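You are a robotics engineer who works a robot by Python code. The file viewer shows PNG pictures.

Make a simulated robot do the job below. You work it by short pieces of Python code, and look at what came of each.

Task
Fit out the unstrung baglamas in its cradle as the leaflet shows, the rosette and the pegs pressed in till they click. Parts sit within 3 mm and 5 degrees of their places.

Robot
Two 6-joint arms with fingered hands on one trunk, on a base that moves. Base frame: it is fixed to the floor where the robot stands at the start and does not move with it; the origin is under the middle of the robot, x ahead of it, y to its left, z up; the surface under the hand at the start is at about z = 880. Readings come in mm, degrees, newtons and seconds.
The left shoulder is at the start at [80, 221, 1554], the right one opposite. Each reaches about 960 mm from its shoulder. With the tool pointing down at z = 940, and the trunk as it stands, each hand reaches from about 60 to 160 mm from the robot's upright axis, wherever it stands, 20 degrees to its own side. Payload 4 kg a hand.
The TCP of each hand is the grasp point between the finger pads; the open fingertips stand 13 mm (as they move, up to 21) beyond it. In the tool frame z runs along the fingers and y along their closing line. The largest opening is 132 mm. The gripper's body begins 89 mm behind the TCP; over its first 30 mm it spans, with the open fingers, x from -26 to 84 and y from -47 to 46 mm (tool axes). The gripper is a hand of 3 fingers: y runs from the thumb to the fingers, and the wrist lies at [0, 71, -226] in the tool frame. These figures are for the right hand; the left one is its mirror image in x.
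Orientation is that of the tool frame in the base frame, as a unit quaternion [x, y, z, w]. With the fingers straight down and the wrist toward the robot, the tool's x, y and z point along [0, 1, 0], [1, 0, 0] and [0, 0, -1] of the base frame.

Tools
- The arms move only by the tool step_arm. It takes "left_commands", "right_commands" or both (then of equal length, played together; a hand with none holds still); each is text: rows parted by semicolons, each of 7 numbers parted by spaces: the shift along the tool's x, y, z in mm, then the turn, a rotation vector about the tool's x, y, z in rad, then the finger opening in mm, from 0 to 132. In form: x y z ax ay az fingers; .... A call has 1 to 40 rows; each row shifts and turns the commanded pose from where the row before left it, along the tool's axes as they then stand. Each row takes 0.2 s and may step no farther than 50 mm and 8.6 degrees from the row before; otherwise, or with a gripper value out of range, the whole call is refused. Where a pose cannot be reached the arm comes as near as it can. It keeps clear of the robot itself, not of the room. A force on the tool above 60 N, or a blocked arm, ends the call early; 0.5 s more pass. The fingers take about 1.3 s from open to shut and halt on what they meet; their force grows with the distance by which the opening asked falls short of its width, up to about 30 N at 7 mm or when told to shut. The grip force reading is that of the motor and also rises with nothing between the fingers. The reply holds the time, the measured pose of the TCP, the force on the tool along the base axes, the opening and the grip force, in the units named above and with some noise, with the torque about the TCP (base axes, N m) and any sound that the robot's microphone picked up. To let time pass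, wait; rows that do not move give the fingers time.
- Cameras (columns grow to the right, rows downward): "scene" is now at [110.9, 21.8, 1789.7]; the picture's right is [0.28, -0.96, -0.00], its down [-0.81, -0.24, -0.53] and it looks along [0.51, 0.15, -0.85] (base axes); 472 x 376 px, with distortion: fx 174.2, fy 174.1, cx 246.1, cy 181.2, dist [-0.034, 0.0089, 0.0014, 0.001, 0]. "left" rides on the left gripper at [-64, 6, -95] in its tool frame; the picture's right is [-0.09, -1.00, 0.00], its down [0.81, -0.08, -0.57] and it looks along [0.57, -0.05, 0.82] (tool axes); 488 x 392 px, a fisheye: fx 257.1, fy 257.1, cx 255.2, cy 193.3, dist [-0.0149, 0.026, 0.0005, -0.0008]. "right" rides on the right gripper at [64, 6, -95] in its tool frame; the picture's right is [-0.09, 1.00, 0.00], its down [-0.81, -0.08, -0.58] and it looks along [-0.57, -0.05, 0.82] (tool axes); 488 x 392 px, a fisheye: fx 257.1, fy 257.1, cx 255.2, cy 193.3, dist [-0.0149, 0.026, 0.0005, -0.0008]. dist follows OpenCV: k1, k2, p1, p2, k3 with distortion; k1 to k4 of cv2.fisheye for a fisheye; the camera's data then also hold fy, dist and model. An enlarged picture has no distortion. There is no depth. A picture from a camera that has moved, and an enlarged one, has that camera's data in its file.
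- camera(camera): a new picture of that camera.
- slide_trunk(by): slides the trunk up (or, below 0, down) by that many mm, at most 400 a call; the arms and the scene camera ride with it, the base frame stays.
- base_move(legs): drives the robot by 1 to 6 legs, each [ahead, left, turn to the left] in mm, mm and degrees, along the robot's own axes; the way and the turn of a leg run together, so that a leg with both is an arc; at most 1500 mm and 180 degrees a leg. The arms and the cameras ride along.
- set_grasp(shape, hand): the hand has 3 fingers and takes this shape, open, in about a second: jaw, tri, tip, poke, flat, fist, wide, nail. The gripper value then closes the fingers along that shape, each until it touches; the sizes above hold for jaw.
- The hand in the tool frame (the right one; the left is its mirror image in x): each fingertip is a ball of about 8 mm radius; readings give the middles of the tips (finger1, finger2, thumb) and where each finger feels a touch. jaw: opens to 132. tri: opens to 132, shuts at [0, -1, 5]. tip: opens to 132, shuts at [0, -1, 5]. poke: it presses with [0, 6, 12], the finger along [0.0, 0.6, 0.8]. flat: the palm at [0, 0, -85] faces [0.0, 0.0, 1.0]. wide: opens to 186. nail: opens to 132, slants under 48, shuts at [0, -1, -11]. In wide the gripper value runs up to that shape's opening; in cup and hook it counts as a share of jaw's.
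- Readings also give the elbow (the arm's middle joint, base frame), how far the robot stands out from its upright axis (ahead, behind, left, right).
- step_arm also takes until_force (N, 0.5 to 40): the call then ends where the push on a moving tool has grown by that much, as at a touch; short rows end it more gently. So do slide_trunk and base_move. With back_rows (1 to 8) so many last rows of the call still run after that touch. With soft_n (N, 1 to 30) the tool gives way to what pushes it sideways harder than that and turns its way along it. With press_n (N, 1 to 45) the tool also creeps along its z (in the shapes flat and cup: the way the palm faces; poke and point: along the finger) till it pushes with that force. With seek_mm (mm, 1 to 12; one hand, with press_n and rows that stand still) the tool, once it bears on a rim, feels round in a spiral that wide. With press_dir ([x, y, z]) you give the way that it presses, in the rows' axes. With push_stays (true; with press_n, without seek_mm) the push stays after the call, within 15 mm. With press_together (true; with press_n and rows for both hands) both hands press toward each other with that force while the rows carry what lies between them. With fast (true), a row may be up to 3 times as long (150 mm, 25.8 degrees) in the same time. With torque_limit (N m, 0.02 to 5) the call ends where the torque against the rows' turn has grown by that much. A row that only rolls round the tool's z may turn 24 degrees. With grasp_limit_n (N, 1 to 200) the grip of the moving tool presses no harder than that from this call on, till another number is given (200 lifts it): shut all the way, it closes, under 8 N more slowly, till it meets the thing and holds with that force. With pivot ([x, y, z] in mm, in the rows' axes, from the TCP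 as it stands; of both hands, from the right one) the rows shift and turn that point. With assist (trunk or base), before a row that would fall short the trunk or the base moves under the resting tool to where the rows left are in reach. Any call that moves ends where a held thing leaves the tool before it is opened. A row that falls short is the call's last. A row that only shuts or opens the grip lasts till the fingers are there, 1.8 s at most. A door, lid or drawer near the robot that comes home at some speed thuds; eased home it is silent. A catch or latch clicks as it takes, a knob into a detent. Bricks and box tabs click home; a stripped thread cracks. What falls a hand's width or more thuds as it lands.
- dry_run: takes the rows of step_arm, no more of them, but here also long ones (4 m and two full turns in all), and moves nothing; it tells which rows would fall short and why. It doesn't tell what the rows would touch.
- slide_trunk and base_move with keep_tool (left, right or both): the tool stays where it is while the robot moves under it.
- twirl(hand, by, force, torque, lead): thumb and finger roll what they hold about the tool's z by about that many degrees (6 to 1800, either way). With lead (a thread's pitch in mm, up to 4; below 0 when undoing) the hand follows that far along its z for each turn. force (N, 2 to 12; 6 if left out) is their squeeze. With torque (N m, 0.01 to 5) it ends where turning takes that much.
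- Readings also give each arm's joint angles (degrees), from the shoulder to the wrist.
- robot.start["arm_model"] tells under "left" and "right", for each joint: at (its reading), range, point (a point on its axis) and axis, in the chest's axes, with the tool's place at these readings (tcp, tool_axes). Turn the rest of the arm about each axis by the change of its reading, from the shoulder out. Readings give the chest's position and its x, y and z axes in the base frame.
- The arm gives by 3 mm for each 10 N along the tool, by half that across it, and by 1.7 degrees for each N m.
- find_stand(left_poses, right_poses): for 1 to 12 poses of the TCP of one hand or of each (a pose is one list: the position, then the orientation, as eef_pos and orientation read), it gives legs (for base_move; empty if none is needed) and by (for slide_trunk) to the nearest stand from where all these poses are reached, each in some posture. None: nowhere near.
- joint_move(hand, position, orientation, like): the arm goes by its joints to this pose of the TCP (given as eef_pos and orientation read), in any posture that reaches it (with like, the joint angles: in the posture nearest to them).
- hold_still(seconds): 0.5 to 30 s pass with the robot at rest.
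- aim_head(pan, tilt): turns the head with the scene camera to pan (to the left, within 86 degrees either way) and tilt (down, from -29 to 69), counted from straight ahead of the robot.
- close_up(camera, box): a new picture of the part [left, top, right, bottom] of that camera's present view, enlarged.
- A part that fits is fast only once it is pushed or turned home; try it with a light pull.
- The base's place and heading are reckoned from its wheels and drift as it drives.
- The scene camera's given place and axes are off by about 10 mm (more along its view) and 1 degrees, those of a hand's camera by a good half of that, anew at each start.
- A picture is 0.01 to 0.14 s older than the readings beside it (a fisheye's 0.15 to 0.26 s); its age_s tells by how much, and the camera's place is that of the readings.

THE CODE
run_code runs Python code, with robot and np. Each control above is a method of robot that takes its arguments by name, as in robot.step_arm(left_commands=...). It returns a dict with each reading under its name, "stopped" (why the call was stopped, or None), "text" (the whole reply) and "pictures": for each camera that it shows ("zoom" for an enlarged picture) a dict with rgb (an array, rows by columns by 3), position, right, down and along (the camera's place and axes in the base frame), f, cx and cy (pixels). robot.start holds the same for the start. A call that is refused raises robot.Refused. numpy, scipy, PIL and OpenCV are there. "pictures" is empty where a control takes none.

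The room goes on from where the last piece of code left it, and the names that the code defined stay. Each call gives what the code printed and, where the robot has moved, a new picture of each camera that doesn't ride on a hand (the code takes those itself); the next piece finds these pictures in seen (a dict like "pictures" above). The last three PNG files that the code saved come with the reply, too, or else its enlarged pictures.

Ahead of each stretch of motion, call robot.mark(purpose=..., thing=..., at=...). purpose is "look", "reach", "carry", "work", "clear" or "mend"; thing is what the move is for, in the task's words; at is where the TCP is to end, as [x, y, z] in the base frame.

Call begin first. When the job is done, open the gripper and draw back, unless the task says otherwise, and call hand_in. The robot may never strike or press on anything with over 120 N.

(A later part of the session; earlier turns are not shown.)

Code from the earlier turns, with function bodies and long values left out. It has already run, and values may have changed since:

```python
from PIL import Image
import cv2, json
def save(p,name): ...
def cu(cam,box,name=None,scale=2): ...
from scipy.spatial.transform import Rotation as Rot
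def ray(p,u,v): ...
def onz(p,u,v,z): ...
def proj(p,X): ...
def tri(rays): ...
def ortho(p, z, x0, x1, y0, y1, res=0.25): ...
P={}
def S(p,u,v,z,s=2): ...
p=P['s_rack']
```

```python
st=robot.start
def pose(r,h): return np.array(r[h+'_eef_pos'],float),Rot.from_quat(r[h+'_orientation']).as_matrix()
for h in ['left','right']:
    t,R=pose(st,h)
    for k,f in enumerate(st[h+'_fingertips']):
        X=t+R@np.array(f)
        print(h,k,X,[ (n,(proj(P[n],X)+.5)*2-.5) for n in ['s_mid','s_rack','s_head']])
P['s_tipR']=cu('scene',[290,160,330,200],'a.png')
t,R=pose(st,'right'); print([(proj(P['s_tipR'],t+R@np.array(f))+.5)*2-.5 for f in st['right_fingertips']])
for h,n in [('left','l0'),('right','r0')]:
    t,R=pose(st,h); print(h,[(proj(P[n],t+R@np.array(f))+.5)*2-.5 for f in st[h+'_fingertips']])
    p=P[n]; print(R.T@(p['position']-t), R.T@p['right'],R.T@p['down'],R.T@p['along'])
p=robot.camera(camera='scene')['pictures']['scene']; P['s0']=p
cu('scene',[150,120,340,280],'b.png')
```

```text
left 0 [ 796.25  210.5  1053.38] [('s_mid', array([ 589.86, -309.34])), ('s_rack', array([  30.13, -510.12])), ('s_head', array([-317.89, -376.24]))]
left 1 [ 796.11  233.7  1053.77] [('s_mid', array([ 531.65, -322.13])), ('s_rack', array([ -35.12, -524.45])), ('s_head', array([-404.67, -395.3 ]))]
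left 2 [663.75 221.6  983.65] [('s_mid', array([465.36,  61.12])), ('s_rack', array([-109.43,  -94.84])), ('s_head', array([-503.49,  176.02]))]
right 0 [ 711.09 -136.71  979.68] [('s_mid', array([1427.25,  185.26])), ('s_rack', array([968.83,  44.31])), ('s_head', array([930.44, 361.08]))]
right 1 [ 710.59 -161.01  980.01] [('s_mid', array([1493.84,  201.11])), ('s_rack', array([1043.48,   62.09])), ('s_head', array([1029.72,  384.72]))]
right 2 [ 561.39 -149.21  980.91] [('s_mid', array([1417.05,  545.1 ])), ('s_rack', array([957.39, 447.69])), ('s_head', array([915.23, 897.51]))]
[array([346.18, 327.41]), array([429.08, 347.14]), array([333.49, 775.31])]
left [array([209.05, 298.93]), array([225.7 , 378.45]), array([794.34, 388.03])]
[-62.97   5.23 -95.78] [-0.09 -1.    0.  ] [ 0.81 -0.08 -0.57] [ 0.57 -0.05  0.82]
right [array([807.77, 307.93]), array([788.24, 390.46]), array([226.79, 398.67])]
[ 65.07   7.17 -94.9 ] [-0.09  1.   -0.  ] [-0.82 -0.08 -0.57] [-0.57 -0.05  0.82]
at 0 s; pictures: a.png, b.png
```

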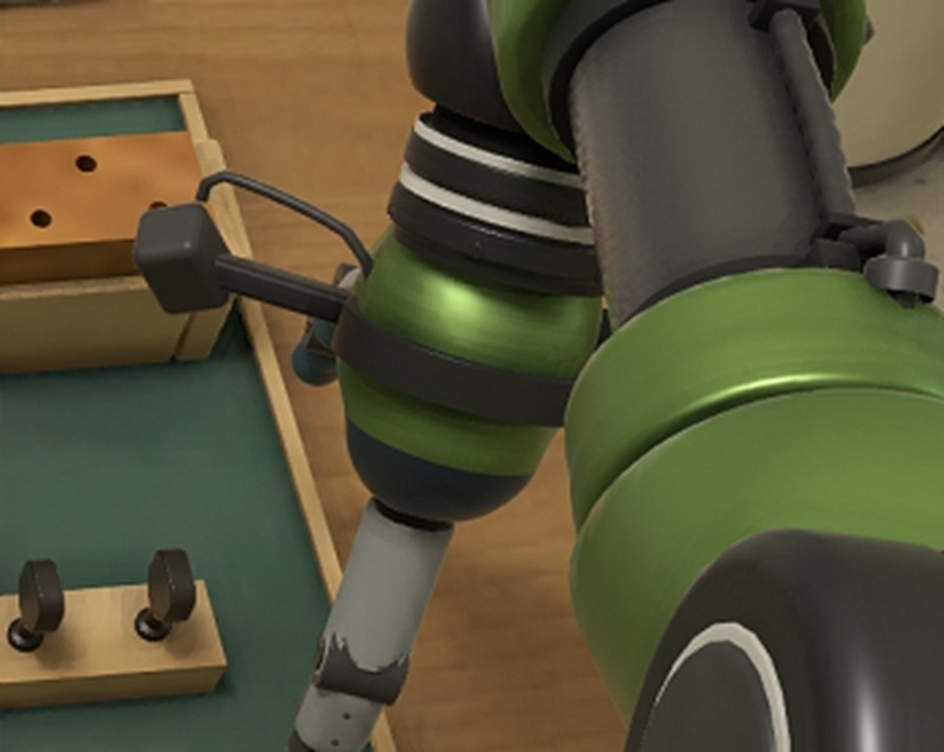

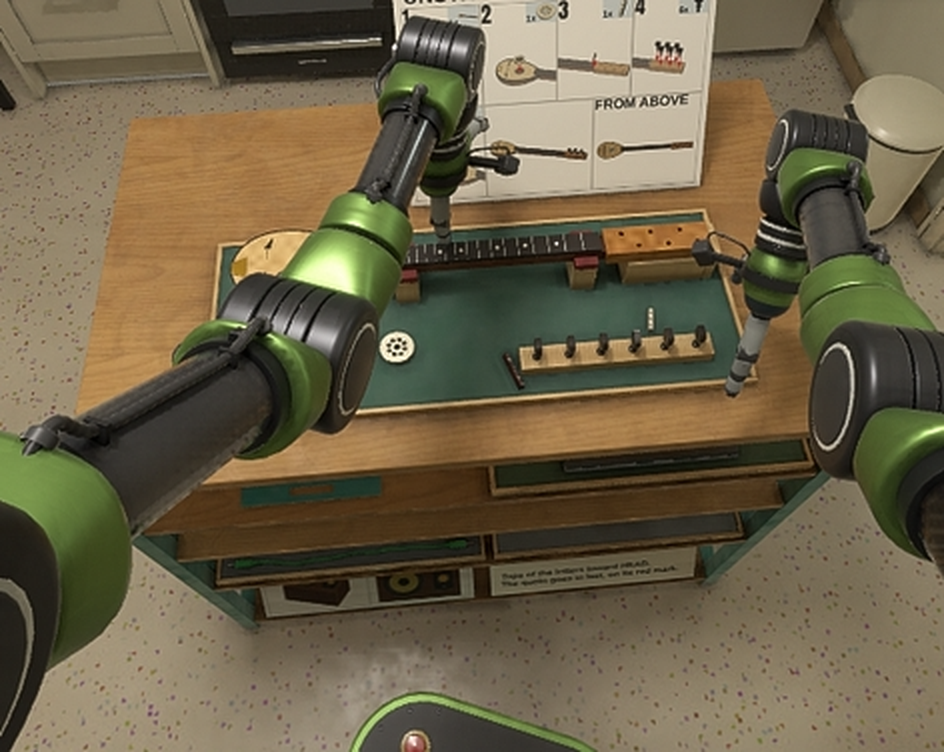

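```python
from scipy.optimize import least_squares
def corr(p,w,dt=np.zeros(3)):
    q=dict(p); R=Rot.from_rotvec(w).as_matrix()
    for k in ['right','down','along']: q[k]=R@p[k]
    q['position']=p['position']+dt; return q
obs=[('s_tipR',[711.09,-136.71,979.68],(317,365)),('s_rack',[561.39,-149.21,980.91],(925,482)),('s_mid',[663.75,221.6,983.65],(455,88))]
def res(x):
    o=[]
    for n,X,uv in obs: o+=list(((proj(corr(P[n],x[:3],x[3:]),X)+.5)*2-.5-uv)/3)
    return np.r_[o,x[:3]/0.017,x[3:]/10]
s=least_squares(res,np.zeros(6),x_scale=[.01]*3+[10]*3); print(s.x,np.degrees(s.x[:3]),s.fun); SC=s.x
C={n:corr(P[n],SC[:3],SC[3:]) for n in P if n.startswith('s')}
p=C['s_rack']
print('rack corner top right', tri([ray(p,861/2,350/2),ray(P['r0_pegs'],485/2,938/2)]))
print('rack corner top right far', tri([ray(p,843/2,273/2),ray(P['r0_pegs'],729/2,817/2)]))
print('peg6 top', tri([ray(p,815/2,262/2),ray(P['r0_pegs'],555/2,785/2)]))
print('peg5 top', tri([ray(p,696/2,271/2),ray(P['r0_pegs'],332/2,248/2)]))
print('dot a', tri([ray(C['s_mid'],440/2,127/2),ray(P['l0'],807/2,295/2)]))
print('dot b', tri([ray(C['s_mid'],508/2,122/2),ray(P['l0'],791/2,124/2)]))
print('hole6', tri([ray(C['s_head'],705/2,220/2),ray(P['r0'],976/2,117/2)]))
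p=C['s_head']
for uv in [(336,186),(477,175),(618,164),(422,242),(565,231),(245,163),(263,286),(742,127)]: print(uv,S(p,*uv,950))
print('nut',S(p,480,550,895),S(p,479,652,895))
print('bridge',S(C['s_rack'],102,348,895),S(C['s_rack'],163,467,895))
print('rosette',S(C['s_mid'],301,435,895),S(C['s_mid'],246,436,895),S(C['s_mid'],356,436,895))
print('line',S(C['s_body'],347,120,950),S(C['s_body'],345,195,950),'tail',S(C['s_body'],231,180,950))
print('table edge',S(C['s_rack'],0,738,880),S(C['s_rack'],944,657,880))
print('leaflet bottom',onz(C['s0'],232,165.5,880),onz(C['s0'],294,159,880))
AM=st['arm_model']
def fk(h,q):
    m=AM[h]; T=np.eye(4); pts=[]
    for i in range(7):
        ax=np.array(m['axis'][i]); pt=np.array(m['point'][i])
        pts.append(T[:3,:3]@pt+T[:3,3])
        if np.linalg.norm(ax)<.5: continue
        R=Rot.from_rotvec(ax/np.linalg.norm(ax)*np.radians(q[i]-m['at'][i])).as_matrix(); A=np.eye(4); A[:3,:3]=R; A[:3,3]=pt-R@pt; T=T@A
    return T[:3,:3]@np.array(m['tcp'])+T[:3,3], T[:3,:3]@np.array(m['tool_axes']).T,pts
def ik(h,t,R,q0,chest):
    cp,cR=chest; tl=cR.T@(t-cp); Rl=cR.T@R; idx=[0,1,3,4,5,6]; rg=np.array(AM[h]['range'])[idx]
    def f(x):
        q=np.zeros(7); q[idx]=x; a,b,_=fk(h,q); return np.r_[a-tl,200*Rot.from_matrix(b@Rl.T).as_rotvec()]
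    x0=np.clip(np.array(q0)[idx],rg[:,0]+.1,rg[:,1]-.1)
    s=least_squares(f,x0,bounds=(rg[:,0],rg[:,1])); q=np.zeros(7); q[idx]=s.x; return q,np.linalg.norm(s.fun)
def Rdown(yaw):
    y=np.array([np.cos(np.radians(yaw)),np.sin(np.radians(yaw)),0]); z=np.array([0,0,-1.]); return np.stack([np.cross(y,z),y,z],1)
ch=(np.array(st['chest position']),np.array(st['chest axes']).T)
print(ik('right',*pose(st,'right'),st['right_joint angles'],ch))
```

```text
[-0.   -0.    0.01  1.2  -4.24 12.33] [-0.2  -0.24  0.3 ] [-0.08  0.67  0.54 -0.55 -0.52 -0.24 -0.2  -0.25  0.31  0.12 -0.42  1.23]
rack corner top right (array([ 647.31, -138.24,  903.09]), [0.86, 0.86])
rack corner top right far (array([ 677.11, -127.95,  900.88]), [0.29, 0.29])
peg6 top (array([ 653.84, -112.78,  940.8 ]), [1.17, 1.17])
peg5 top (array([638.71, -73.99, 940.61]), [0.25, 0.25])
dot a (array([664.86, 218.35, 948.23]), [10.81, 10.81])
dot b (array([676.95, 180.01, 959.71]), [22.89, 22.89])
hole6 (array([758.72, -84.08, 976.39]), [1.21, 1.21])
(336, 186) [761.65  11.22 950.  ]
(477, 175) [776.17 -24.67 950.  ]
(618, 164) [790.75 -60.69 950.  ]
(422, 242) [749.99 -14.4  950.  ]
(565, 231) [764.5  -50.52 950.  ]
(245, 163) [762.2   36.35 950.  ]
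(263, 286) [723.79  23.51 950.  ]
(742, 127) [812.89 -91.22 950.  ]
nut [694.71 -49.98 895.  ] [663.28 -55.2  895.  ]
bridge [577.43 115.   895.  ] [539.48  83.06 895.  ]
rosette [547.05 250.04 895.  ] [540.5  270.54 895.  ] [552.76 229.25 895.  ]
line [606.63 443.67 950.  ] [573.58 429.54 950.  ] tail [567.32 475.25 950.  ]
table edge [437.07 110.51 880.  ] [ 553.35 -182.99  880.  ]
leaflet bottom [761.8  303.28 880.  ] [935.78 -84.11 880.  ]
(array([  -6.65,   51.95,    0.  ,   19.94,    4.53, -111.73,    6.83]), np.float64(4.697368056162045e-13))
at 0 s; pictures: none, as the robot has not moved
```

```python
print('dot a', tri([ray(C['s_mid'],508/2,122/2),ray(P['l0'],807/2,295/2)]))
print('dot b', tri([ray(C['s_mid'],626/2,113/2),ray(P['l0'],791/2,124/2)]))
Z=970
p=C['s_head']
for uv in [(336,186),(477,175),(618,164),(422,242),(565,231),(245,163),(263,286),(742,127)]: print(uv,S(p,*uv,Z))
print('line',S(C['s_body'],347,120,Z),S(C['s_body'],345,195,Z),'tail',S(C['s_body'],231,180,Z))
rng=np.random.default_rng(0)
def best(h,t,R,ch,q0=None):
    out=[]
    for k in range(6):
        q=np.array([0,30,0,60,0,-90,0.])+rng.normal(size=7)*np.array([20,10,0,20,40,20,90])
        q,e=ik(h,np.array(t,float),R,q,ch)
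        if e<.5 and not any(np.abs(q-o).max()<2 for o in out): out.append(q)
    return out
tests=[('right','nut',(679,-52,900),-81),('right','slot',(725,32,985),-68),('right','peg1',(580,78,935),-68),('right','peg6',(654,-113,935),-68),
('right','hole3',(775,-59,1020),-158),('right','hole1',(746,11,1020),-158),('right','hole3+',(775,-59,1020),22),('right','hole1+',(746,11,1020),22),
('left','ros',(547,250,900),112),('left','sound',(595,385,990),112),('left','bridge',(558,99,900),130),('left','line',(578,425,990),112)]
for dz in [0,-150]:
    print('trunk',dz)
    for h,n,t,yaw in tests:
        print(h,n,[np.round(q).astype(int).tolist() for q in best(h,t,Rdown(yaw),(ch[0]+[0,0,dz],ch[1]))])
```

```text
dot a (array([666.89, 201.46, 964.55]), [0.72, 0.72])
dot b (array([684.19, 158.07, 964.12]), [0.21, 0.21])
(336, 186) [746.4   11.37 970.  ]
(477, 175) [760.58 -23.67 970.  ]
(618, 164) [774.82 -58.86 970.  ]
(422, 242) [735.01 -13.65 970.  ]
(565, 231) [749.19 -48.92 970.  ]
(245, 163) [746.94  35.91 970.  ]
(263, 286) [709.44  23.37 970.  ]
(742, 127) [796.44 -88.66 970.  ]
line [595.02 433.67 970.  ] [562.75 419.87 970.  ] tail [556.64 464.51 970.  ]
trunk 0
right nut []
right slot []
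right peg1 [[-24, 36, 0, 41, 41, -79, 83]]
right peg6 [[-4, 47, 0, 20, 38, -84, 62], [-4, 47, 0, 20, -142, 84, -118]]
right hole3 [[-12, 51, 0, 28, 10, -40, 165]]
right hole1 []
right hole3+ []
right hole1+ []
left ros [[12, 12, 0, 73, 40, -80, 94]]
left sound [[25, 26, 0, 68, 40, -95, 90]]
left bridge [[-9, 10, 0, 76, 30, -57, 129]]
left line [[30, 26, 0, 67, 40, -97, 86]]
trunk -150
right nut [[-9, 41, 0, 52, 40, -92, 92], [-9, 41, 0, 52, -140, 92, -88]]
right slot []
right peg1 [[-24, 33, 0, 72, 41, -100, 101], [-24, 33, 0, 72, -139, 100, -79]]
right peg6 [[-4, 38, 0, 64, 41, -110, 84], [-4, 38, 0, 64, -139, 110, -96]]
right hole3 [[-12, 48, 0, 58, 7, -67, 170]]
right hole1 []
right hole3+ []
right hole1+ []
left ros [[12, 12, 0, 98, 40, -99, 110]]
left sound [[25, 29, 0, 87, 44, -112, 106]]
left bridge [[-9, 10, 0, 100, 25, -79, 141]]
left line [[30, 30, 0, 86, 45, -115, 102]]
at 0 s; pictures: none, as the robot has not moved
```

```python
for i in range(3):
    r=robot.camera(camera='right'); p=r['pictures']['right']; print(list(r.keys()),p['position'],np.round(p['along'],5).tolist())
print(r['text'])
p=C['s0']
for uv in [(226,270),(236,268),(250,273),(268,281),(277,292),(221,278),(215,298)]: print(uv,onz(p,*uv,200),onz(p,*uv,300))
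TH=np.radians(21.5); nv=np.array([np.cos(TH),np.sin(TH),0]); lv=np.array([-np.sin(TH),np.cos(TH),0])
def W(n,l,z): return n*nv+l*lv+np.array([0,0,z])
tests=[('right','nut',W(612,-297,900),-81),('right','slot',W(687,-236,975),-68),('right','peg1',W(568,-140,935),-68),('right','peg6',W(567,-345,935),-68),
('right','hole6',W(678,-358,1000),-158),('right','hole1',W(698,-263,1000),-158),('right','hole1up',W(698,-263,1050),-158),
('left','ros',W(600,32,900),112),('left','sound',W(688,140,975),112),('left','bridge',W(555,-113,900),130),('left','line',W(688,185,975),112)]
def chest(n,l,hd,dz=0):
    Rz=Rot.from_euler('z',hd,degrees=True).as_matrix(); return (W(n,l,0)+Rz@np.array([3,0,1554+dz]),Rz)
for c in [(90,60,21.5,0),(90,60,21.5,-60),(90,100,21.5,-60),(50,80,21.5,-80)]:
    print('stand',c)
    for h,n,t,yaw in tests:
        print(' ',h,n,[np.round(q).astype(int).tolist() for q in best(h,t,Rdown(yaw),chest(*c)) if q[5]<0])
```

```text
['stopped', 'text', 'taken', 'pictures'] [ 644.1  -83.3 1079.8] [-0.0542, -0.5724, -0.8182]
['stopped', 'text', 'taken', 'pictures'] [ 644.1  -83.3 1079.8] [-0.0542, -0.5724, -0.8182]
['stopped', 'text', 'taken', 'pictures'] [ 644.1  -83.3 1079.8] [-0.0542, -0.5724, -0.8182]
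taken
(226, 270) [201.8  211.74 200.  ] [196.2  199.62 300.  ]
(236, 268) [239.79 137.12 200.  ] [231.81 129.66 300.  ]
(250, 273) [236.96  15.41 200.  ] [229.16  15.54 300.  ]
(268, 281) [ 222.15 -139.14  200.  ] [ 215.28 -129.36  300.  ]
(277, 292) [ 167.77 -223.58  200.  ] [ 164.29 -208.53  300.  ]
(221, 278) [134.83 230.76 200.  ] [133.41 217.45 300.  ]
(215, 298) [ -7.02 227.05 200.  ] [  0.42 213.98 300.  ]
stand (90, 60, 21.5, 0)
  right nut [[26, 16, 0, 67, 39, -93, 75]]
  right slot [[16, 26, 0, 65, 39, -101, 78]]
  right peg1 [[7, 3, 0, 89, 40, -97, 86]]
  right peg6 [[33, 15, 0, 75, 35, -110, 63]]
  right hole6 [[24, 16, 0, 84, 17, -64, 153]]
  right hole1 [[13, 14, 0, 86, 9, -62, 165]]
  right hole1up [[13, 15, 0, 93, 9, -70, 167]]
  left ros [[-22, 14, 0, 69, 39, -70, 104]]
  left sound [[-8, 23, 0, 69, 40, -87, 98]]
  left bridge [[-42, 19, 0, 63, 25, -49, 139]]
  left line [[-3, 22, 0, 70, 40, -90, 94]]
stand (90, 60, 21.5, -60)
  right nut [[26, 15, 0, 79, 40, -101, 82]]
  right slot [[16, 26, 0, 75, 41, -109, 85]]
  right peg1 [[7, 4, 0, 99, 41, -105, 93]]
  right peg6 []
  right hole6 [[24, 17, 0, 92, 16, -73, 156]]
  right hole1 [[13, 15, 0, 95, 9, -71, 167]]
  right hole1up [[13, 18, 0, 100, 8, -79, 168]]
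  left ros [[-22, 13, 0, 81, 37, -79, 111]]
  left sound [[-8, 23, 0, 79, 40, -94, 104]]
  left bridge [[-42, 17, 0, 76, 22, -59, 145]]
  left line [[-3, 22, 0, 80, 40, -98, 101]]
stand (90, 100, 21.5, -60)
  right nut [[30, 18, 0, 75, 39, -103, 78]]
  right slot [[20, 28, 0, 72, 40, -110, 81]]
  right peg1 [[13, 5, 0, 98, 41, -108, 88]]
  right peg6 []
  right hole6 [[28, 20, 0, 88, 19, -73, 151]]
  right hole1 [[17, 17, 0, 92, 12, -71, 162]]
  right hole1up [[17, 19, 0, 98, 11, -79, 164]]
  left ros [[-27, 16, 0, 77, 36, -75, 114]]
  left sound [[-12, 24, 0, 77, 39, -91, 107]]
  left bridge [[-45, 22, 0, 69, 20, -55, 147]]
  left line [[-7, 23, 0, 79, 40, -95, 104]]
stand (50, 80, 21.5, -80)
  right nut [[26, 22, 0, 71, 40, -101, 82]]
  right slot [[16, 34, 0, 65, 40, -108, 83]]
  right peg1 [[9, 10, 0, 94, 41, -107, 92]]
  right peg6 []
  right hole6 [[24, 25, 0, 84, 16, -73, 155]]
  right hole1 [[14, 23, 0, 87, 10, -71, 166]]
  right hole1up [[14, 25, 0, 92, 9, -79, 167]]
  left ros [[-23, 21, 0, 74, 37, -79, 111]]
  left sound [[-9, 31, 0, 70, 39, -92, 105]]
  left bridge [[-41, 24, 0, 68, 23, -59, 143]]
  left line [[-5, 30, 0, 72, 40, -96, 101]]
at 0 s; pictures: none, as the robot has not moved
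```

```python
from scipy.spatial.transform import Slerp
from scipy.ndimage import gaussian_filter1d
last=dict(st); LOG=[]
def upd(r,show=True):
    global last
    for k,v in r.items():
        if k!='pictures': last[k]=v
    LOG.append({k:v for k,v in r.items() if k!='pictures'})
    if show: print(r['text'])
    return r
def yawof(R): return np.degrees(np.arctan2(R[1,1],R[0,1]))
def plan(t0,R0,g0,wps,v=30,w=7.5,rnd=0.8,ease=1.5):
    # wps: (pos,R,grip); returns dense path and its length in rows
    T=[np.array(t0,float)]+[np.array(a[0],float) for a in wps]; Rs=[R0]+[a[1] for a in wps]; G=[g0]+[a[2] for a in wps]
    s=[0]
    for i in range(1,len(T)):
        vv=wps[i-1][3] if len(wps[i-1])>3 else v
        s.append(s[-1]+max(np.linalg.norm(T[i]-T[i-1])/vv,np.degrees(Rot.from_matrix(Rs[i-1].T@Rs[i]).magnitude())/w,abs(G[i]-G[i-1])/20,0.05))
    return dict(s=np.array(s),T=np.array(T),Q=Rot.from_matrix(np.array(Rs)),G=np.array(G,float),rnd=rnd)
def sample(pl,n=None):
    L=pl['s'][-1]; sg=pl['rnd']; pad=2*sg
    if n is None: n=int(np.ceil(L+2*pad-0.5))
    tt=np.linspace(-pad,L+pad,n+1); ks=np.linspace(-2*sg,2*sg,21); kw=np.exp(-.5*(ks/max(sg,1e-6))**2); kw/=kw.sum()
    sl=Slerp(pl['s'],pl['Q']); out=[]
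    for t in tt:
        u=np.clip(t+ks,0,L)
        pos=np.array([np.interp(u,pl['s'],pl['T'][:,j])@kw for j in range(3)])
        out.append((pos,sl(u).mean(weights=kw).as_matrix(),float(np.interp(u,pl['s'],pl['G'])@kw)))
    return out
def rows(ps):
    o=[]
    for (t0,R0,_),(t1,R1,g) in zip(ps[:-1],ps[1:]):
        d=R0.T@(t1-t0); w=Rot.from_matrix(R0.T@R1).as_rotvec()
        o.append('%.2f %.2f %.2f %.5f %.5f %.5f %.1f'%(*d,*w,min(max(g,0),132)))
    return '; '.join(o)
GRIP={'left':132.,'right':132.}
tl,Rl=pose(last,'left'); tr,Rr=pose(last,'right')
Rmid=Slerp([0,1],Rot.from_matrix(np.array([Rl,Rdown(111.5)])))(0.22).as_matrix()
plL=plan(tl,Rl,132,[((680,226,1045),Rmid,120),((547,250,1000),Rdown(111.5),70)])
plR=plan(tr,Rr,132,[((640,-135,1010),Rdown(-25),110),((679,-52,1020),Rdown(-81),60)])
psL=sample(plL); psR=sample(plR,len(psL)-1)
print(len(psL)); 
for (t,R,g) in psL: print(t,round(g),'tips',t+R@[0,g/2+8,5],t+R@[0,-g/2-9,4],'cam',t+R@[-64,6,-95])
r=robot.dry_run(left_commands=rows(psL),right_commands=rows(psR)); print(r['text'])
```

```text
19
[ 728.4  221.9 1022.6] 132 tips [ 795.83  222.   1053.5 ] [664.39 221.8  983.31] cam [ 688.45  157.88 1108.98]
[ 727.12  222.01 1023.19] 132 tips [ 794.46  222.94 1053.89] [663.17 221.09 984.11] cam [ 688.04  157.79 1109.83]
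[ 720.21  222.59 1026.39] 130 tips [ 786.92  227.94 1055.94] [656.81 217.34 988.41] cam [ 685.89  157.51 1114.38]
[ 707.18  223.7  1032.42] 127 tips [ 771.96  237.06 1059.69] [645.52 210.55 996.66] cam [ 681.97  157.81 1122.87]
[ 692.53  224.98 1038.84] 123 tips [ 754.03  246.79 1063.34] [ 633.93  203.49 1005.76] cam [ 677.74  159.52 1131.86]
[ 678.85  226.51 1042.08] 119 tips [ 735.96  255.93 1063.66] [ 624.41  197.48 1011.86] cam [ 674.4   162.88 1137.41]
[ 666.7   228.41 1040.37] 115 tips [ 718.41  264.43 1058.91] [ 617.42  192.84 1013.13] cam [ 672.32  167.98 1137.71]
[ 655.2   230.48 1036.61] 111 tips [ 700.75  271.98 1052.08] [ 611.82  189.42 1012.35] cam [ 670.42  174.57 1135.6 ]
[ 643.73  232.55 1032.73] 106 tips [ 682.58  278.4  1045.2 ] [ 606.79  187.11 1011.41] cam [ 667.94  182.4  1133.01]
[ 632.26  234.62 1028.85] 102 tips [ 664.06  283.66 1038.43] [ 602.13  185.93 1010.37] cam [ 664.67  191.36 1130.02]
[ 620.79  236.69 1024.97] 98 tips [ 645.36  287.76 1031.82] [ 597.65  185.89 1009.18] cam [ 660.47  201.33 1126.61]
[ 609.31  238.76 1021.08] 93 tips [ 626.65  290.71 1025.4 ] [ 593.2   186.95 1007.8 ] cam [ 655.21  212.18 1122.79]
[ 597.84  240.83 1017.2 ] 89 tips [ 608.09  292.58 1019.2 ] [ 588.6   189.08 1006.2 ] cam [ 648.78  223.74 1118.55]
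[ 586.37  242.89 1013.32] 85 tips [ 589.84  293.42 1013.26] [ 583.73  192.19 1004.36] cam [ 641.08  235.85 1113.89]
[ 574.9   244.96 1009.44] 80 tips [ 572.02  293.35 1007.6 ] [ 578.43  196.21 1002.26] cam [ 632.06  248.32 1108.83]
[ 563.45  247.03 1005.57] 76 tips [ 554.8   292.46 1002.22] [572.61 201.02 999.89] cam [ 621.68  260.95 1103.4 ]
[ 553.34  248.86 1002.15] 72 tips [540.15 291.1  997.71] [566.96 205.82 997.57] cam [ 611.37  272.1  1098.32]
[ 547.99  249.82 1000.34] 70 tips [532.62 290.19 995.42] [563.74 208.54 996.25] cam [ 605.48  277.96 1095.53]
[ 547.  250. 1000.] 70 tips [531.24 290.01 995.  ] [563.13 209.06 996.  ] cam [ 604.35  279.04 1095.  ]
right hand would fall short: row 4, 6 (row 4: joint 5 at its end (1 is at the shoulder); short by 7.0 mm and 5.0 degrees; another posture of the arm reaches the last pose; with assist the robot looks for a place from which the rows are in reach)
left fingertips at the last pose, as now bent (base frame): [[530.0, 322.0, 996.0], [507.0, 314.0, 996.0], [573.0, 179.0, 997.0]]
right fingertips at the last pose, as now bent (base frame): [[700.0, -122.0, 1017.0], [676.0, -126.0, 1017.0], [664.0, 23.0, 1018.0]]
at 0 s; pictures: scene
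```

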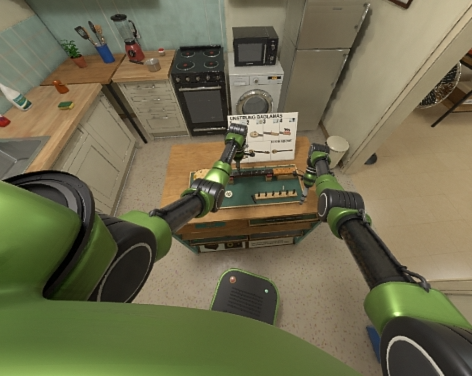

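```python
Rm=Rot.from_euler('y',-9,degrees=True).as_matrix()@Rdown(-25)
plR=plan(tr,Rr,132,[((660,-130,1012),Rm,110),((679,-52,1020),Rdown(-81),60)])
psR=sample(plR,len(psL)-1)
r=robot.dry_run(left_commands=rows(psL),right_commands=rows(psR)); print(r['text'])
if 'fall short' not in r['text']:
    robot.mark(purpose='reach',thing='rosette (left hand) and nut (right hand)',at=[547,250,1000])
    r=upd(robot.step_arm(left_commands=rows(psL),right_commands=rows(psR))); GRIP={'left':70.,'right':60.}
    print(r['pictures'].keys())
    for c in ['left','right']:
        p=robot.camera(camera=c)['pictures'][c]; P[c[0]+'1']=p
        Image.fromarray(p['rgb']).resize((976,784),Image.LANCZOS).save(c+'.png')
        t,R=pose(last,c); print(R.T@(p['position']-t))
```

```text
right hand would fall short: row 3, 5 (row 3: joint 5 at its end (1 is at the shoulder); short by 4.0 mm and 2.0 degrees; another posture of the arm reaches the last pose; with assist the robot looks for a place from which the rows are in reach)
left fingertips at the last pose, as now bent (base frame): [[530.0, 322.0, 996.0], [507.0, 314.0, 996.0], [573.0, 179.0, 997.0]]
right fingertips at the last pose, as now bent (base frame): [[700.0, -123.0, 1018.0], [676.0, -126.0, 1018.0], [665.0, 23.0, 1019.0]]
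at 0 s; pictures: scene
```

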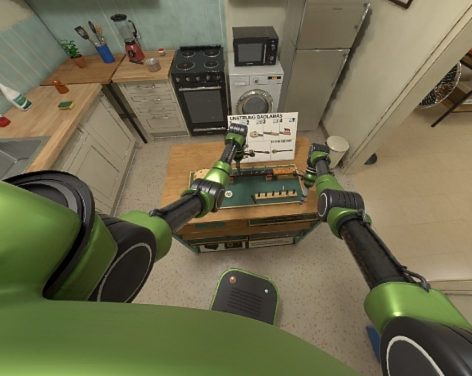

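```python
for lean,p1,y1 in [(-14,(675,-140,1005),-20),(-18,(690,-135,1010),-25),(-12,(670,-140,995),-30)]:
    Rm=Rot.from_euler('y',lean,degrees=True).as_matrix()@Rdown(y1)
    plR=plan(tr,Rr,132,[(p1,Rm,110),((679,-52,1020),Rdown(-81),60)])
    psR=sample(plR,len(psL)-1)
    q=st['right_joint angles']; js=[]
    for t,R,g in psR: q,e=ik('right',t,R,q,ch); js.append(round(q[5]))
    print(js); print(min((t+R@[0,s*(g/2+8),5])[2] for t,R,g in psR for s in (1,-1)))
    print(robot.dry_run(right_commands=rows(psR))['text'])
```

```text
[-112, -112, -113, -114, -114, -113, -111, -109, -108, -106, -104, -101, -99, -96, -94, -91, -89, -88, -88]
979.895342498092
every row is in reach
right fingertips at the last pose, as now bent (base frame): [[700.0, -123.0, 1017.0], [676.0, -126.0, 1017.0], [665.0, 23.0, 1019.0]]
[-112, -112, -113, -114, -113, -112, -109, -107, -106, -104, -102, -100, -98, -96, -93, -91, -89, -88, -88]
979.895342498092
every row is in reach
right fingertips at the last pose, as now bent (base frame): [[700.0, -123.0, 1017.0], [676.0, -126.0, 1017.0], [664.0, 23.0, 1018.0]]
[-112, -112, -113, -113, -113, -112, -111, -109, -107, -105, -103, -101, -99, -96, -93, -91, -89, -88, -88]
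978.3239280816695
every row is in reach
right fingertips at the last pose, as now bent (base frame): [[700.0, -123.0, 1017.0], [676.0, -127.0, 1017.0], [664.0, 22.0, 1019.0]]
at 0 s; pictures: scene
```

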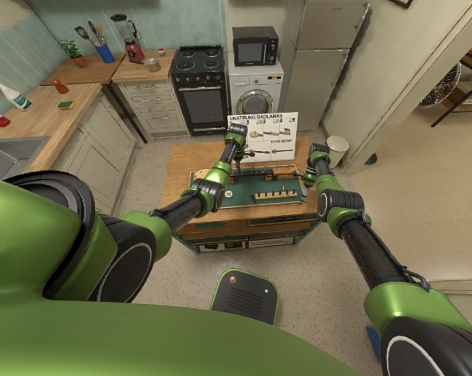

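```python
Rm=Rot.from_euler('y',-14,degrees=True).as_matrix()@Rdown(-20)
plR=plan(tr,Rr,132,[((675,-140,1010),Rm,110),((679,-52,1020),Rdown(-81),60)])
psR=sample(plR,len(psL)-1)
r=robot.dry_run(left_commands=rows(psL),right_commands=rows(psR)); print(r['text'])
def snap(c,name,show=True):
    p=robot.camera(camera=c)['pictures'][c]; P[name]=p
    if c!='scene': p['tcp']=pose(last,c)
    if show: Image.fromarray(p['rgb']).resize((p['rgb'].shape[1]*2,p['rgb'].shape[0]*2),Image.LANCZOS).save(name+'.png')
    return p
if 'fall short' not in r['text']:
    robot.mark(purpose='reach',thing='rosette (left hand) and nut (right hand)',at=[547,250,1000])
    r=upd(robot.step_arm(left_commands=rows(psL),right_commands=rows(psR))); GRIP={'left':70.,'right':60.}
    print(r['pictures'].keys())
    for c in ['left','right']:
        p=snap(c,c[0]+'1')
        t,R=pose(last,c); print(R.T@(p['position']-t))
```

```text
right hand would fall short: row 3 (row 3: joint 5 at its end (1 is at the shoulder); short by 4.0 mm and 2.0 degrees; another posture of the arm reaches the last pose; with assist the robot looks for a place from which the rows are in reach)
left fingertips at the last pose, as now bent (base frame): [[530.0, 322.0, 996.0], [507.0, 314.0, 996.0], [573.0, 179.0, 997.0]]
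right fingertips at the last pose, as now bent (base frame): [[699.0, -123.0, 1017.0], [676.0, -126.0, 1017.0], [664.0, 23.0, 1018.0]]
at 0 s; pictures: scene
```

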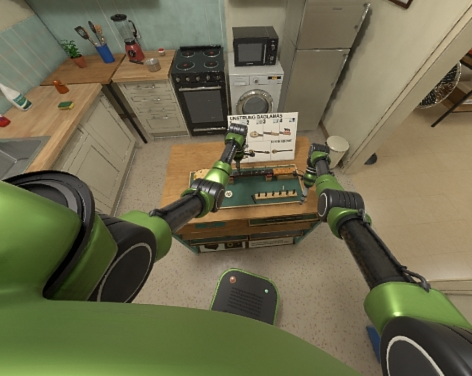

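```python
Rm=Rot.from_euler('y',-18,degrees=True).as_matrix()@Rdown(-25)
plR=plan(tr,Rr,132,[((690,-135,1010),Rm,110),((679,-52,1020),Rdown(-81),60)])
psR=sample(plR,len(psL)-1)
r=robot.dry_run(left_commands=rows(psL),right_commands=rows(psR)); print(r['text'])
if 'fall short' not in r['text']:
    robot.mark(purpose='reach',thing='rosette (left hand) and nut (right hand)',at=[547,250,1000])
    r=upd(robot.step_arm(left_commands=rows(psL),right_commands=rows(psR))); GRIP={'left':70.,'right':60.}
    print(r['pictures'].keys())
    for c in ['left','right']:
        p=snap(c,c[0]+'1')
        t,R=pose(last,c); print(R.T@(p['position']-t))
```

```text
every row is in reach
left fingertips at the last pose, as now bent (base frame): [[530.0, 322.0, 996.0], [507.0, 314.0, 996.0], [573.0, 179.0, 997.0]]
right fingertips at the last pose, as now bent (base frame): [[700.0, -123.0, 1017.0], [676.0, -126.0, 1017.0], [664.0, 23.0, 1018.0]]
time_s: 4.9
left_eef_pos: [546.0, 249.6, 1001.6]
left_orientation: [-0.186, 0.982, -0.003, 0.001]
left_ft_force: [0.5, -0.5, 0.7]
left_ft_torque: [-0.03, 0.0, 0.03]
left_gripper_width: 69.1
left_grip_force: 0.1
left_shape: jaw
left_fingertips: [[-11.9, 43.6, 4.8], [11.8, 43.1, 4.7], [-0.3, -43.7, 4.1]]
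left_joint angles: [12.3, 10.2, 0.0, 92.4, 39.8, -93.6, 104.9]
left_elbow: [180.0, 241.1, 1190.7]
right_eef_pos: [676.3, -51.9, 1022.5]
right_orientation: [0.997, 0.078, 0.002, 0.0]
right_ft_force: [-0.3, -0.9, -0.2]
right_ft_torque: [0.0, 0.0, 0.0]
right_gripper_width: 60.0
right_grip_force: 0.0
right_shape: jaw
right_fingertips: [[12.0, 37.5, 5.0], [-12.3, 38.4, 4.6], [-0.9, -39.1, 3.3]]
right_joint angles: [-9.3, 39.8, 0.0, 50.0, 39.9, -89.3, 89.9]
right_elbow: [345.8, -176.1, 1287.6]
left joints allow a turn about the tool's z of: [30.0, -60.0]
right joints allow a turn about the tool's z of: [70.0, -30.0]
trunk travel left (down, up): [-806.0, 34.0]
robot x, y, heading: [2.8, 1.2, -0.4]
stands out: [766.0, 290.0, 377.0, 302.0]
chest position: [5.4, 0.6, 1553.7]
chest axes: [[1.0, 0.0, -0.003], [0.0, 1.0, -0.0005], [0.003, 0.0005, 1.0]]
head pan, tilt: [16.1, 57.8]
dict_keys([])
[-62.27   6.44 -96.39]
[ 64.95   4.63 -94.54]
at 5 s; pictures: scene, l1.png, r1.png
```

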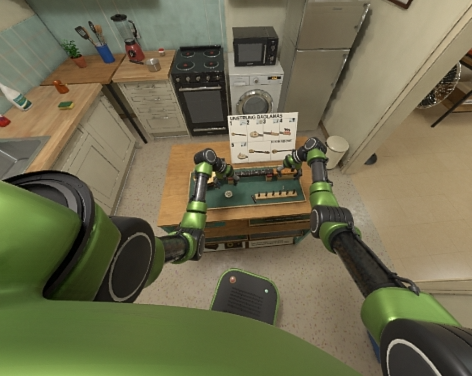

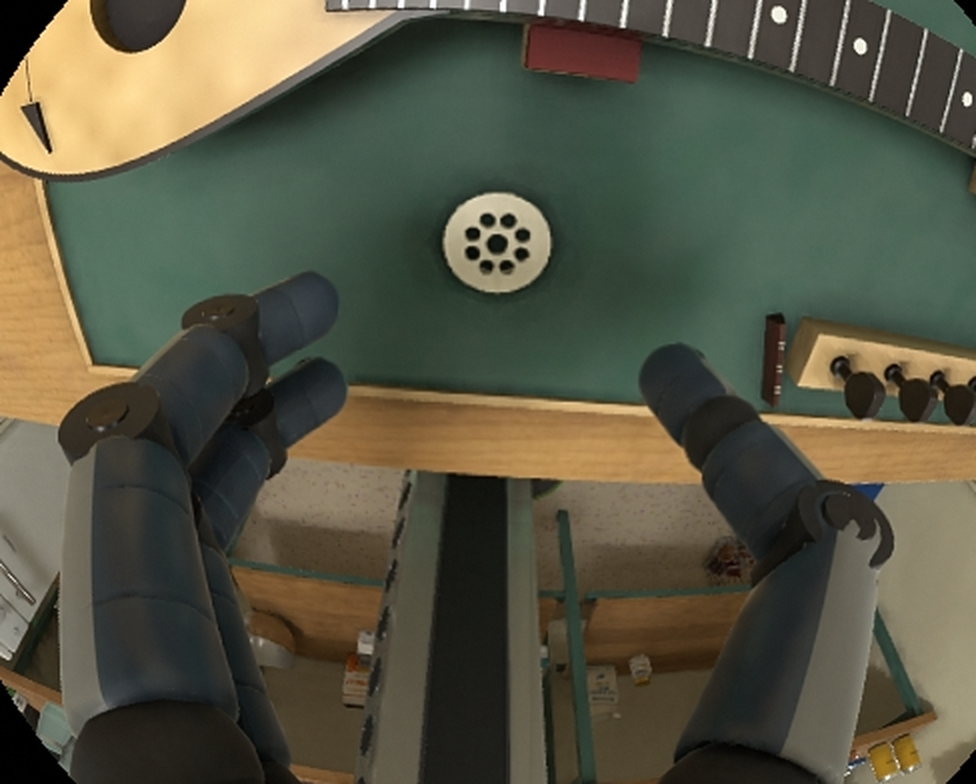

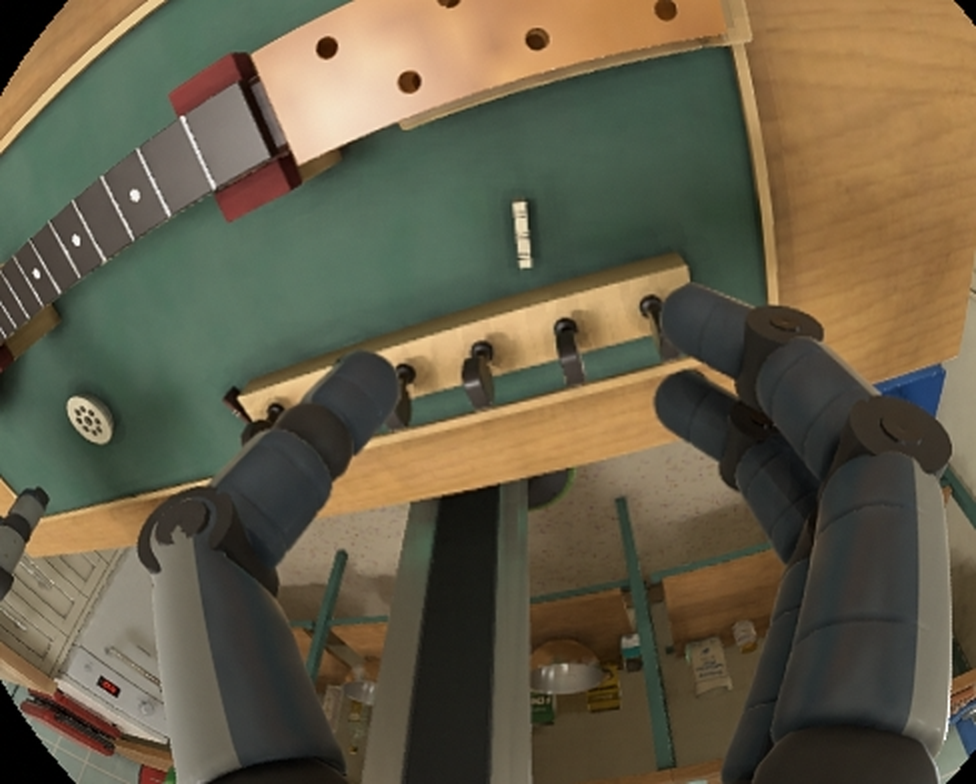

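```python
def zs(c,box,name,scale=2,show=True):
    p=cu(c,box,name+'.png' if show else None,scale); P[name]=p
    if c!='scene': p['tcp']=pose(last,c)
    return p
zs('right',[20,185,70,235],'r1_ros')
zs('left',[212,85,285,158],'l1_ros')
zs('scene',[224,110,300,168],'s1_leaf')
```

```text
at 5 s; pictures: r1_ros.png, l1_ros.png, s1_leaf.png
```

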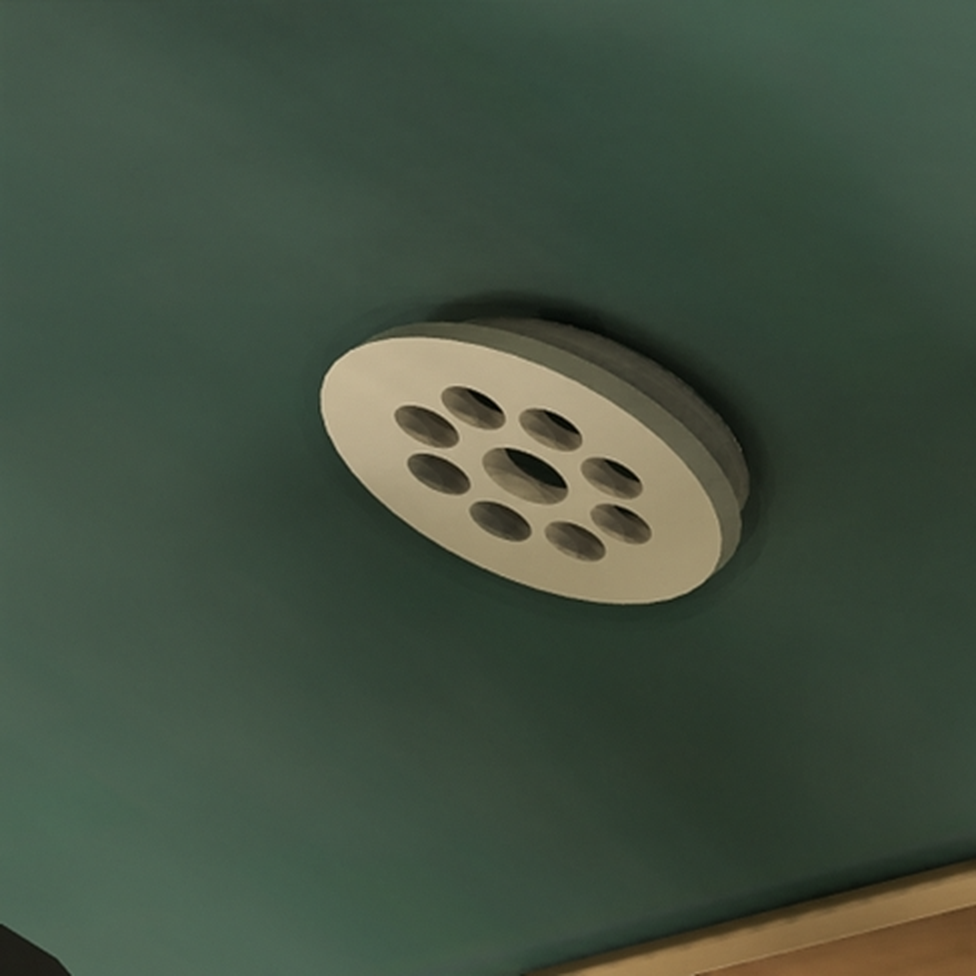

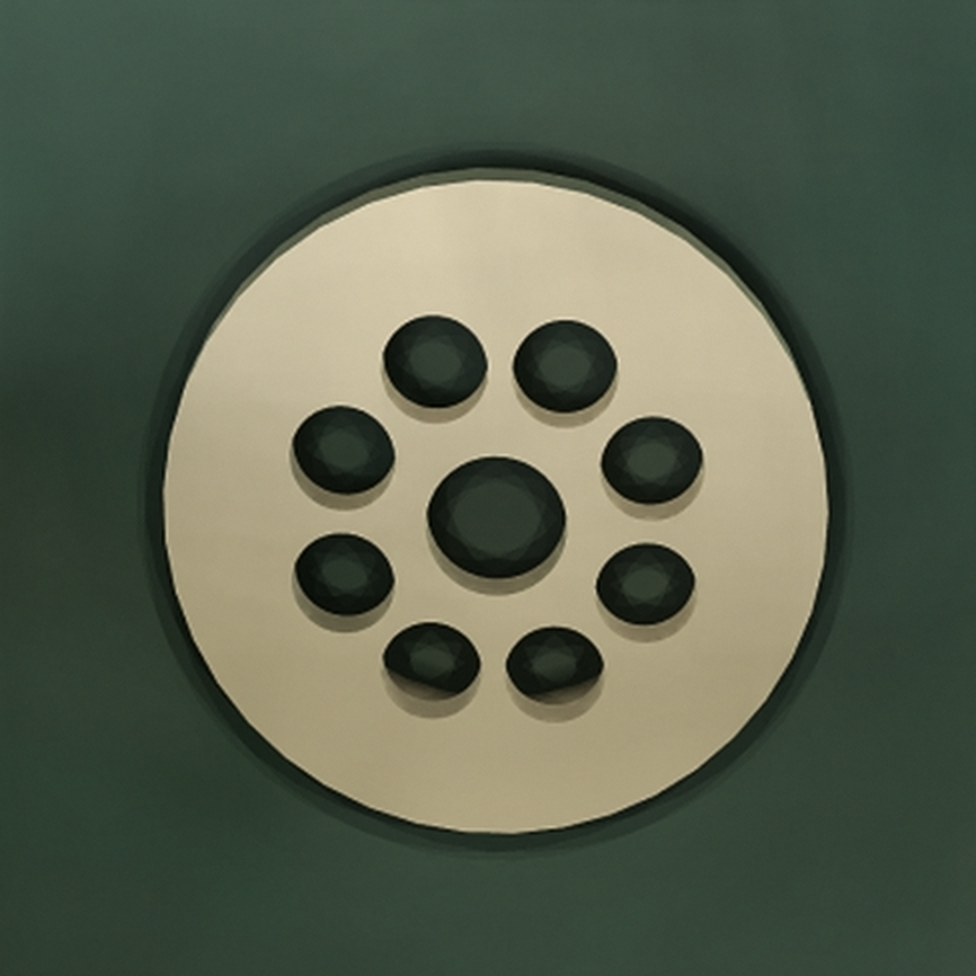

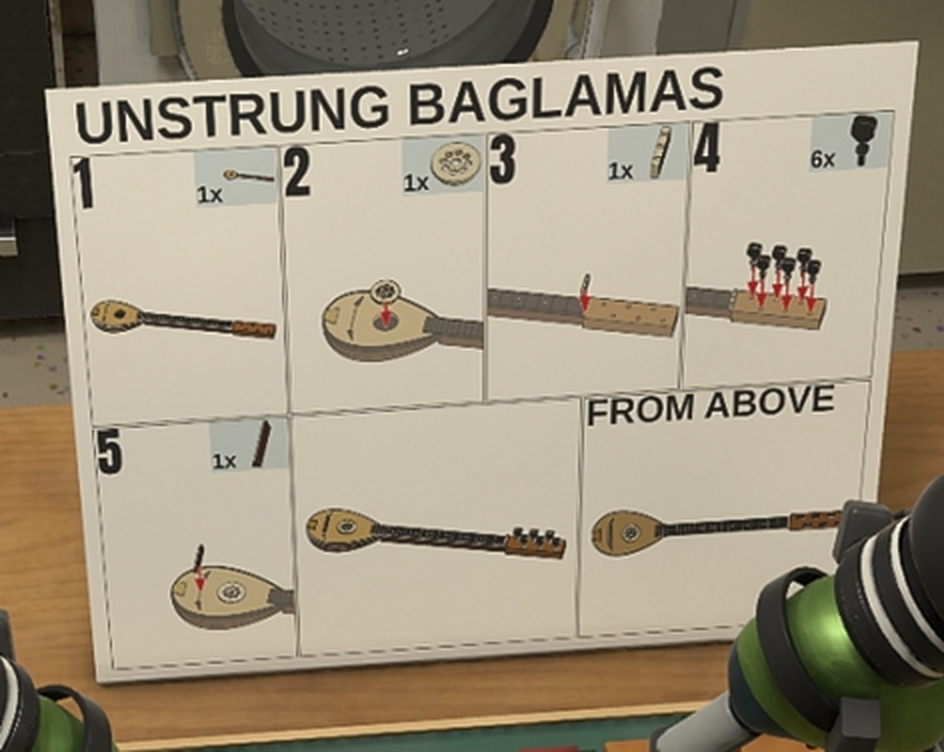

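```python
zs('right',[85,10,185,110],'r1_slot')
zs('right',[230,85,295,150],'r1_nut')
zs('left',[365,140,470,220],'l1_bridge')
```

```text
at 5 s; pictures: r1_slot.png, r1_nut.png, l1_bridge.png
```

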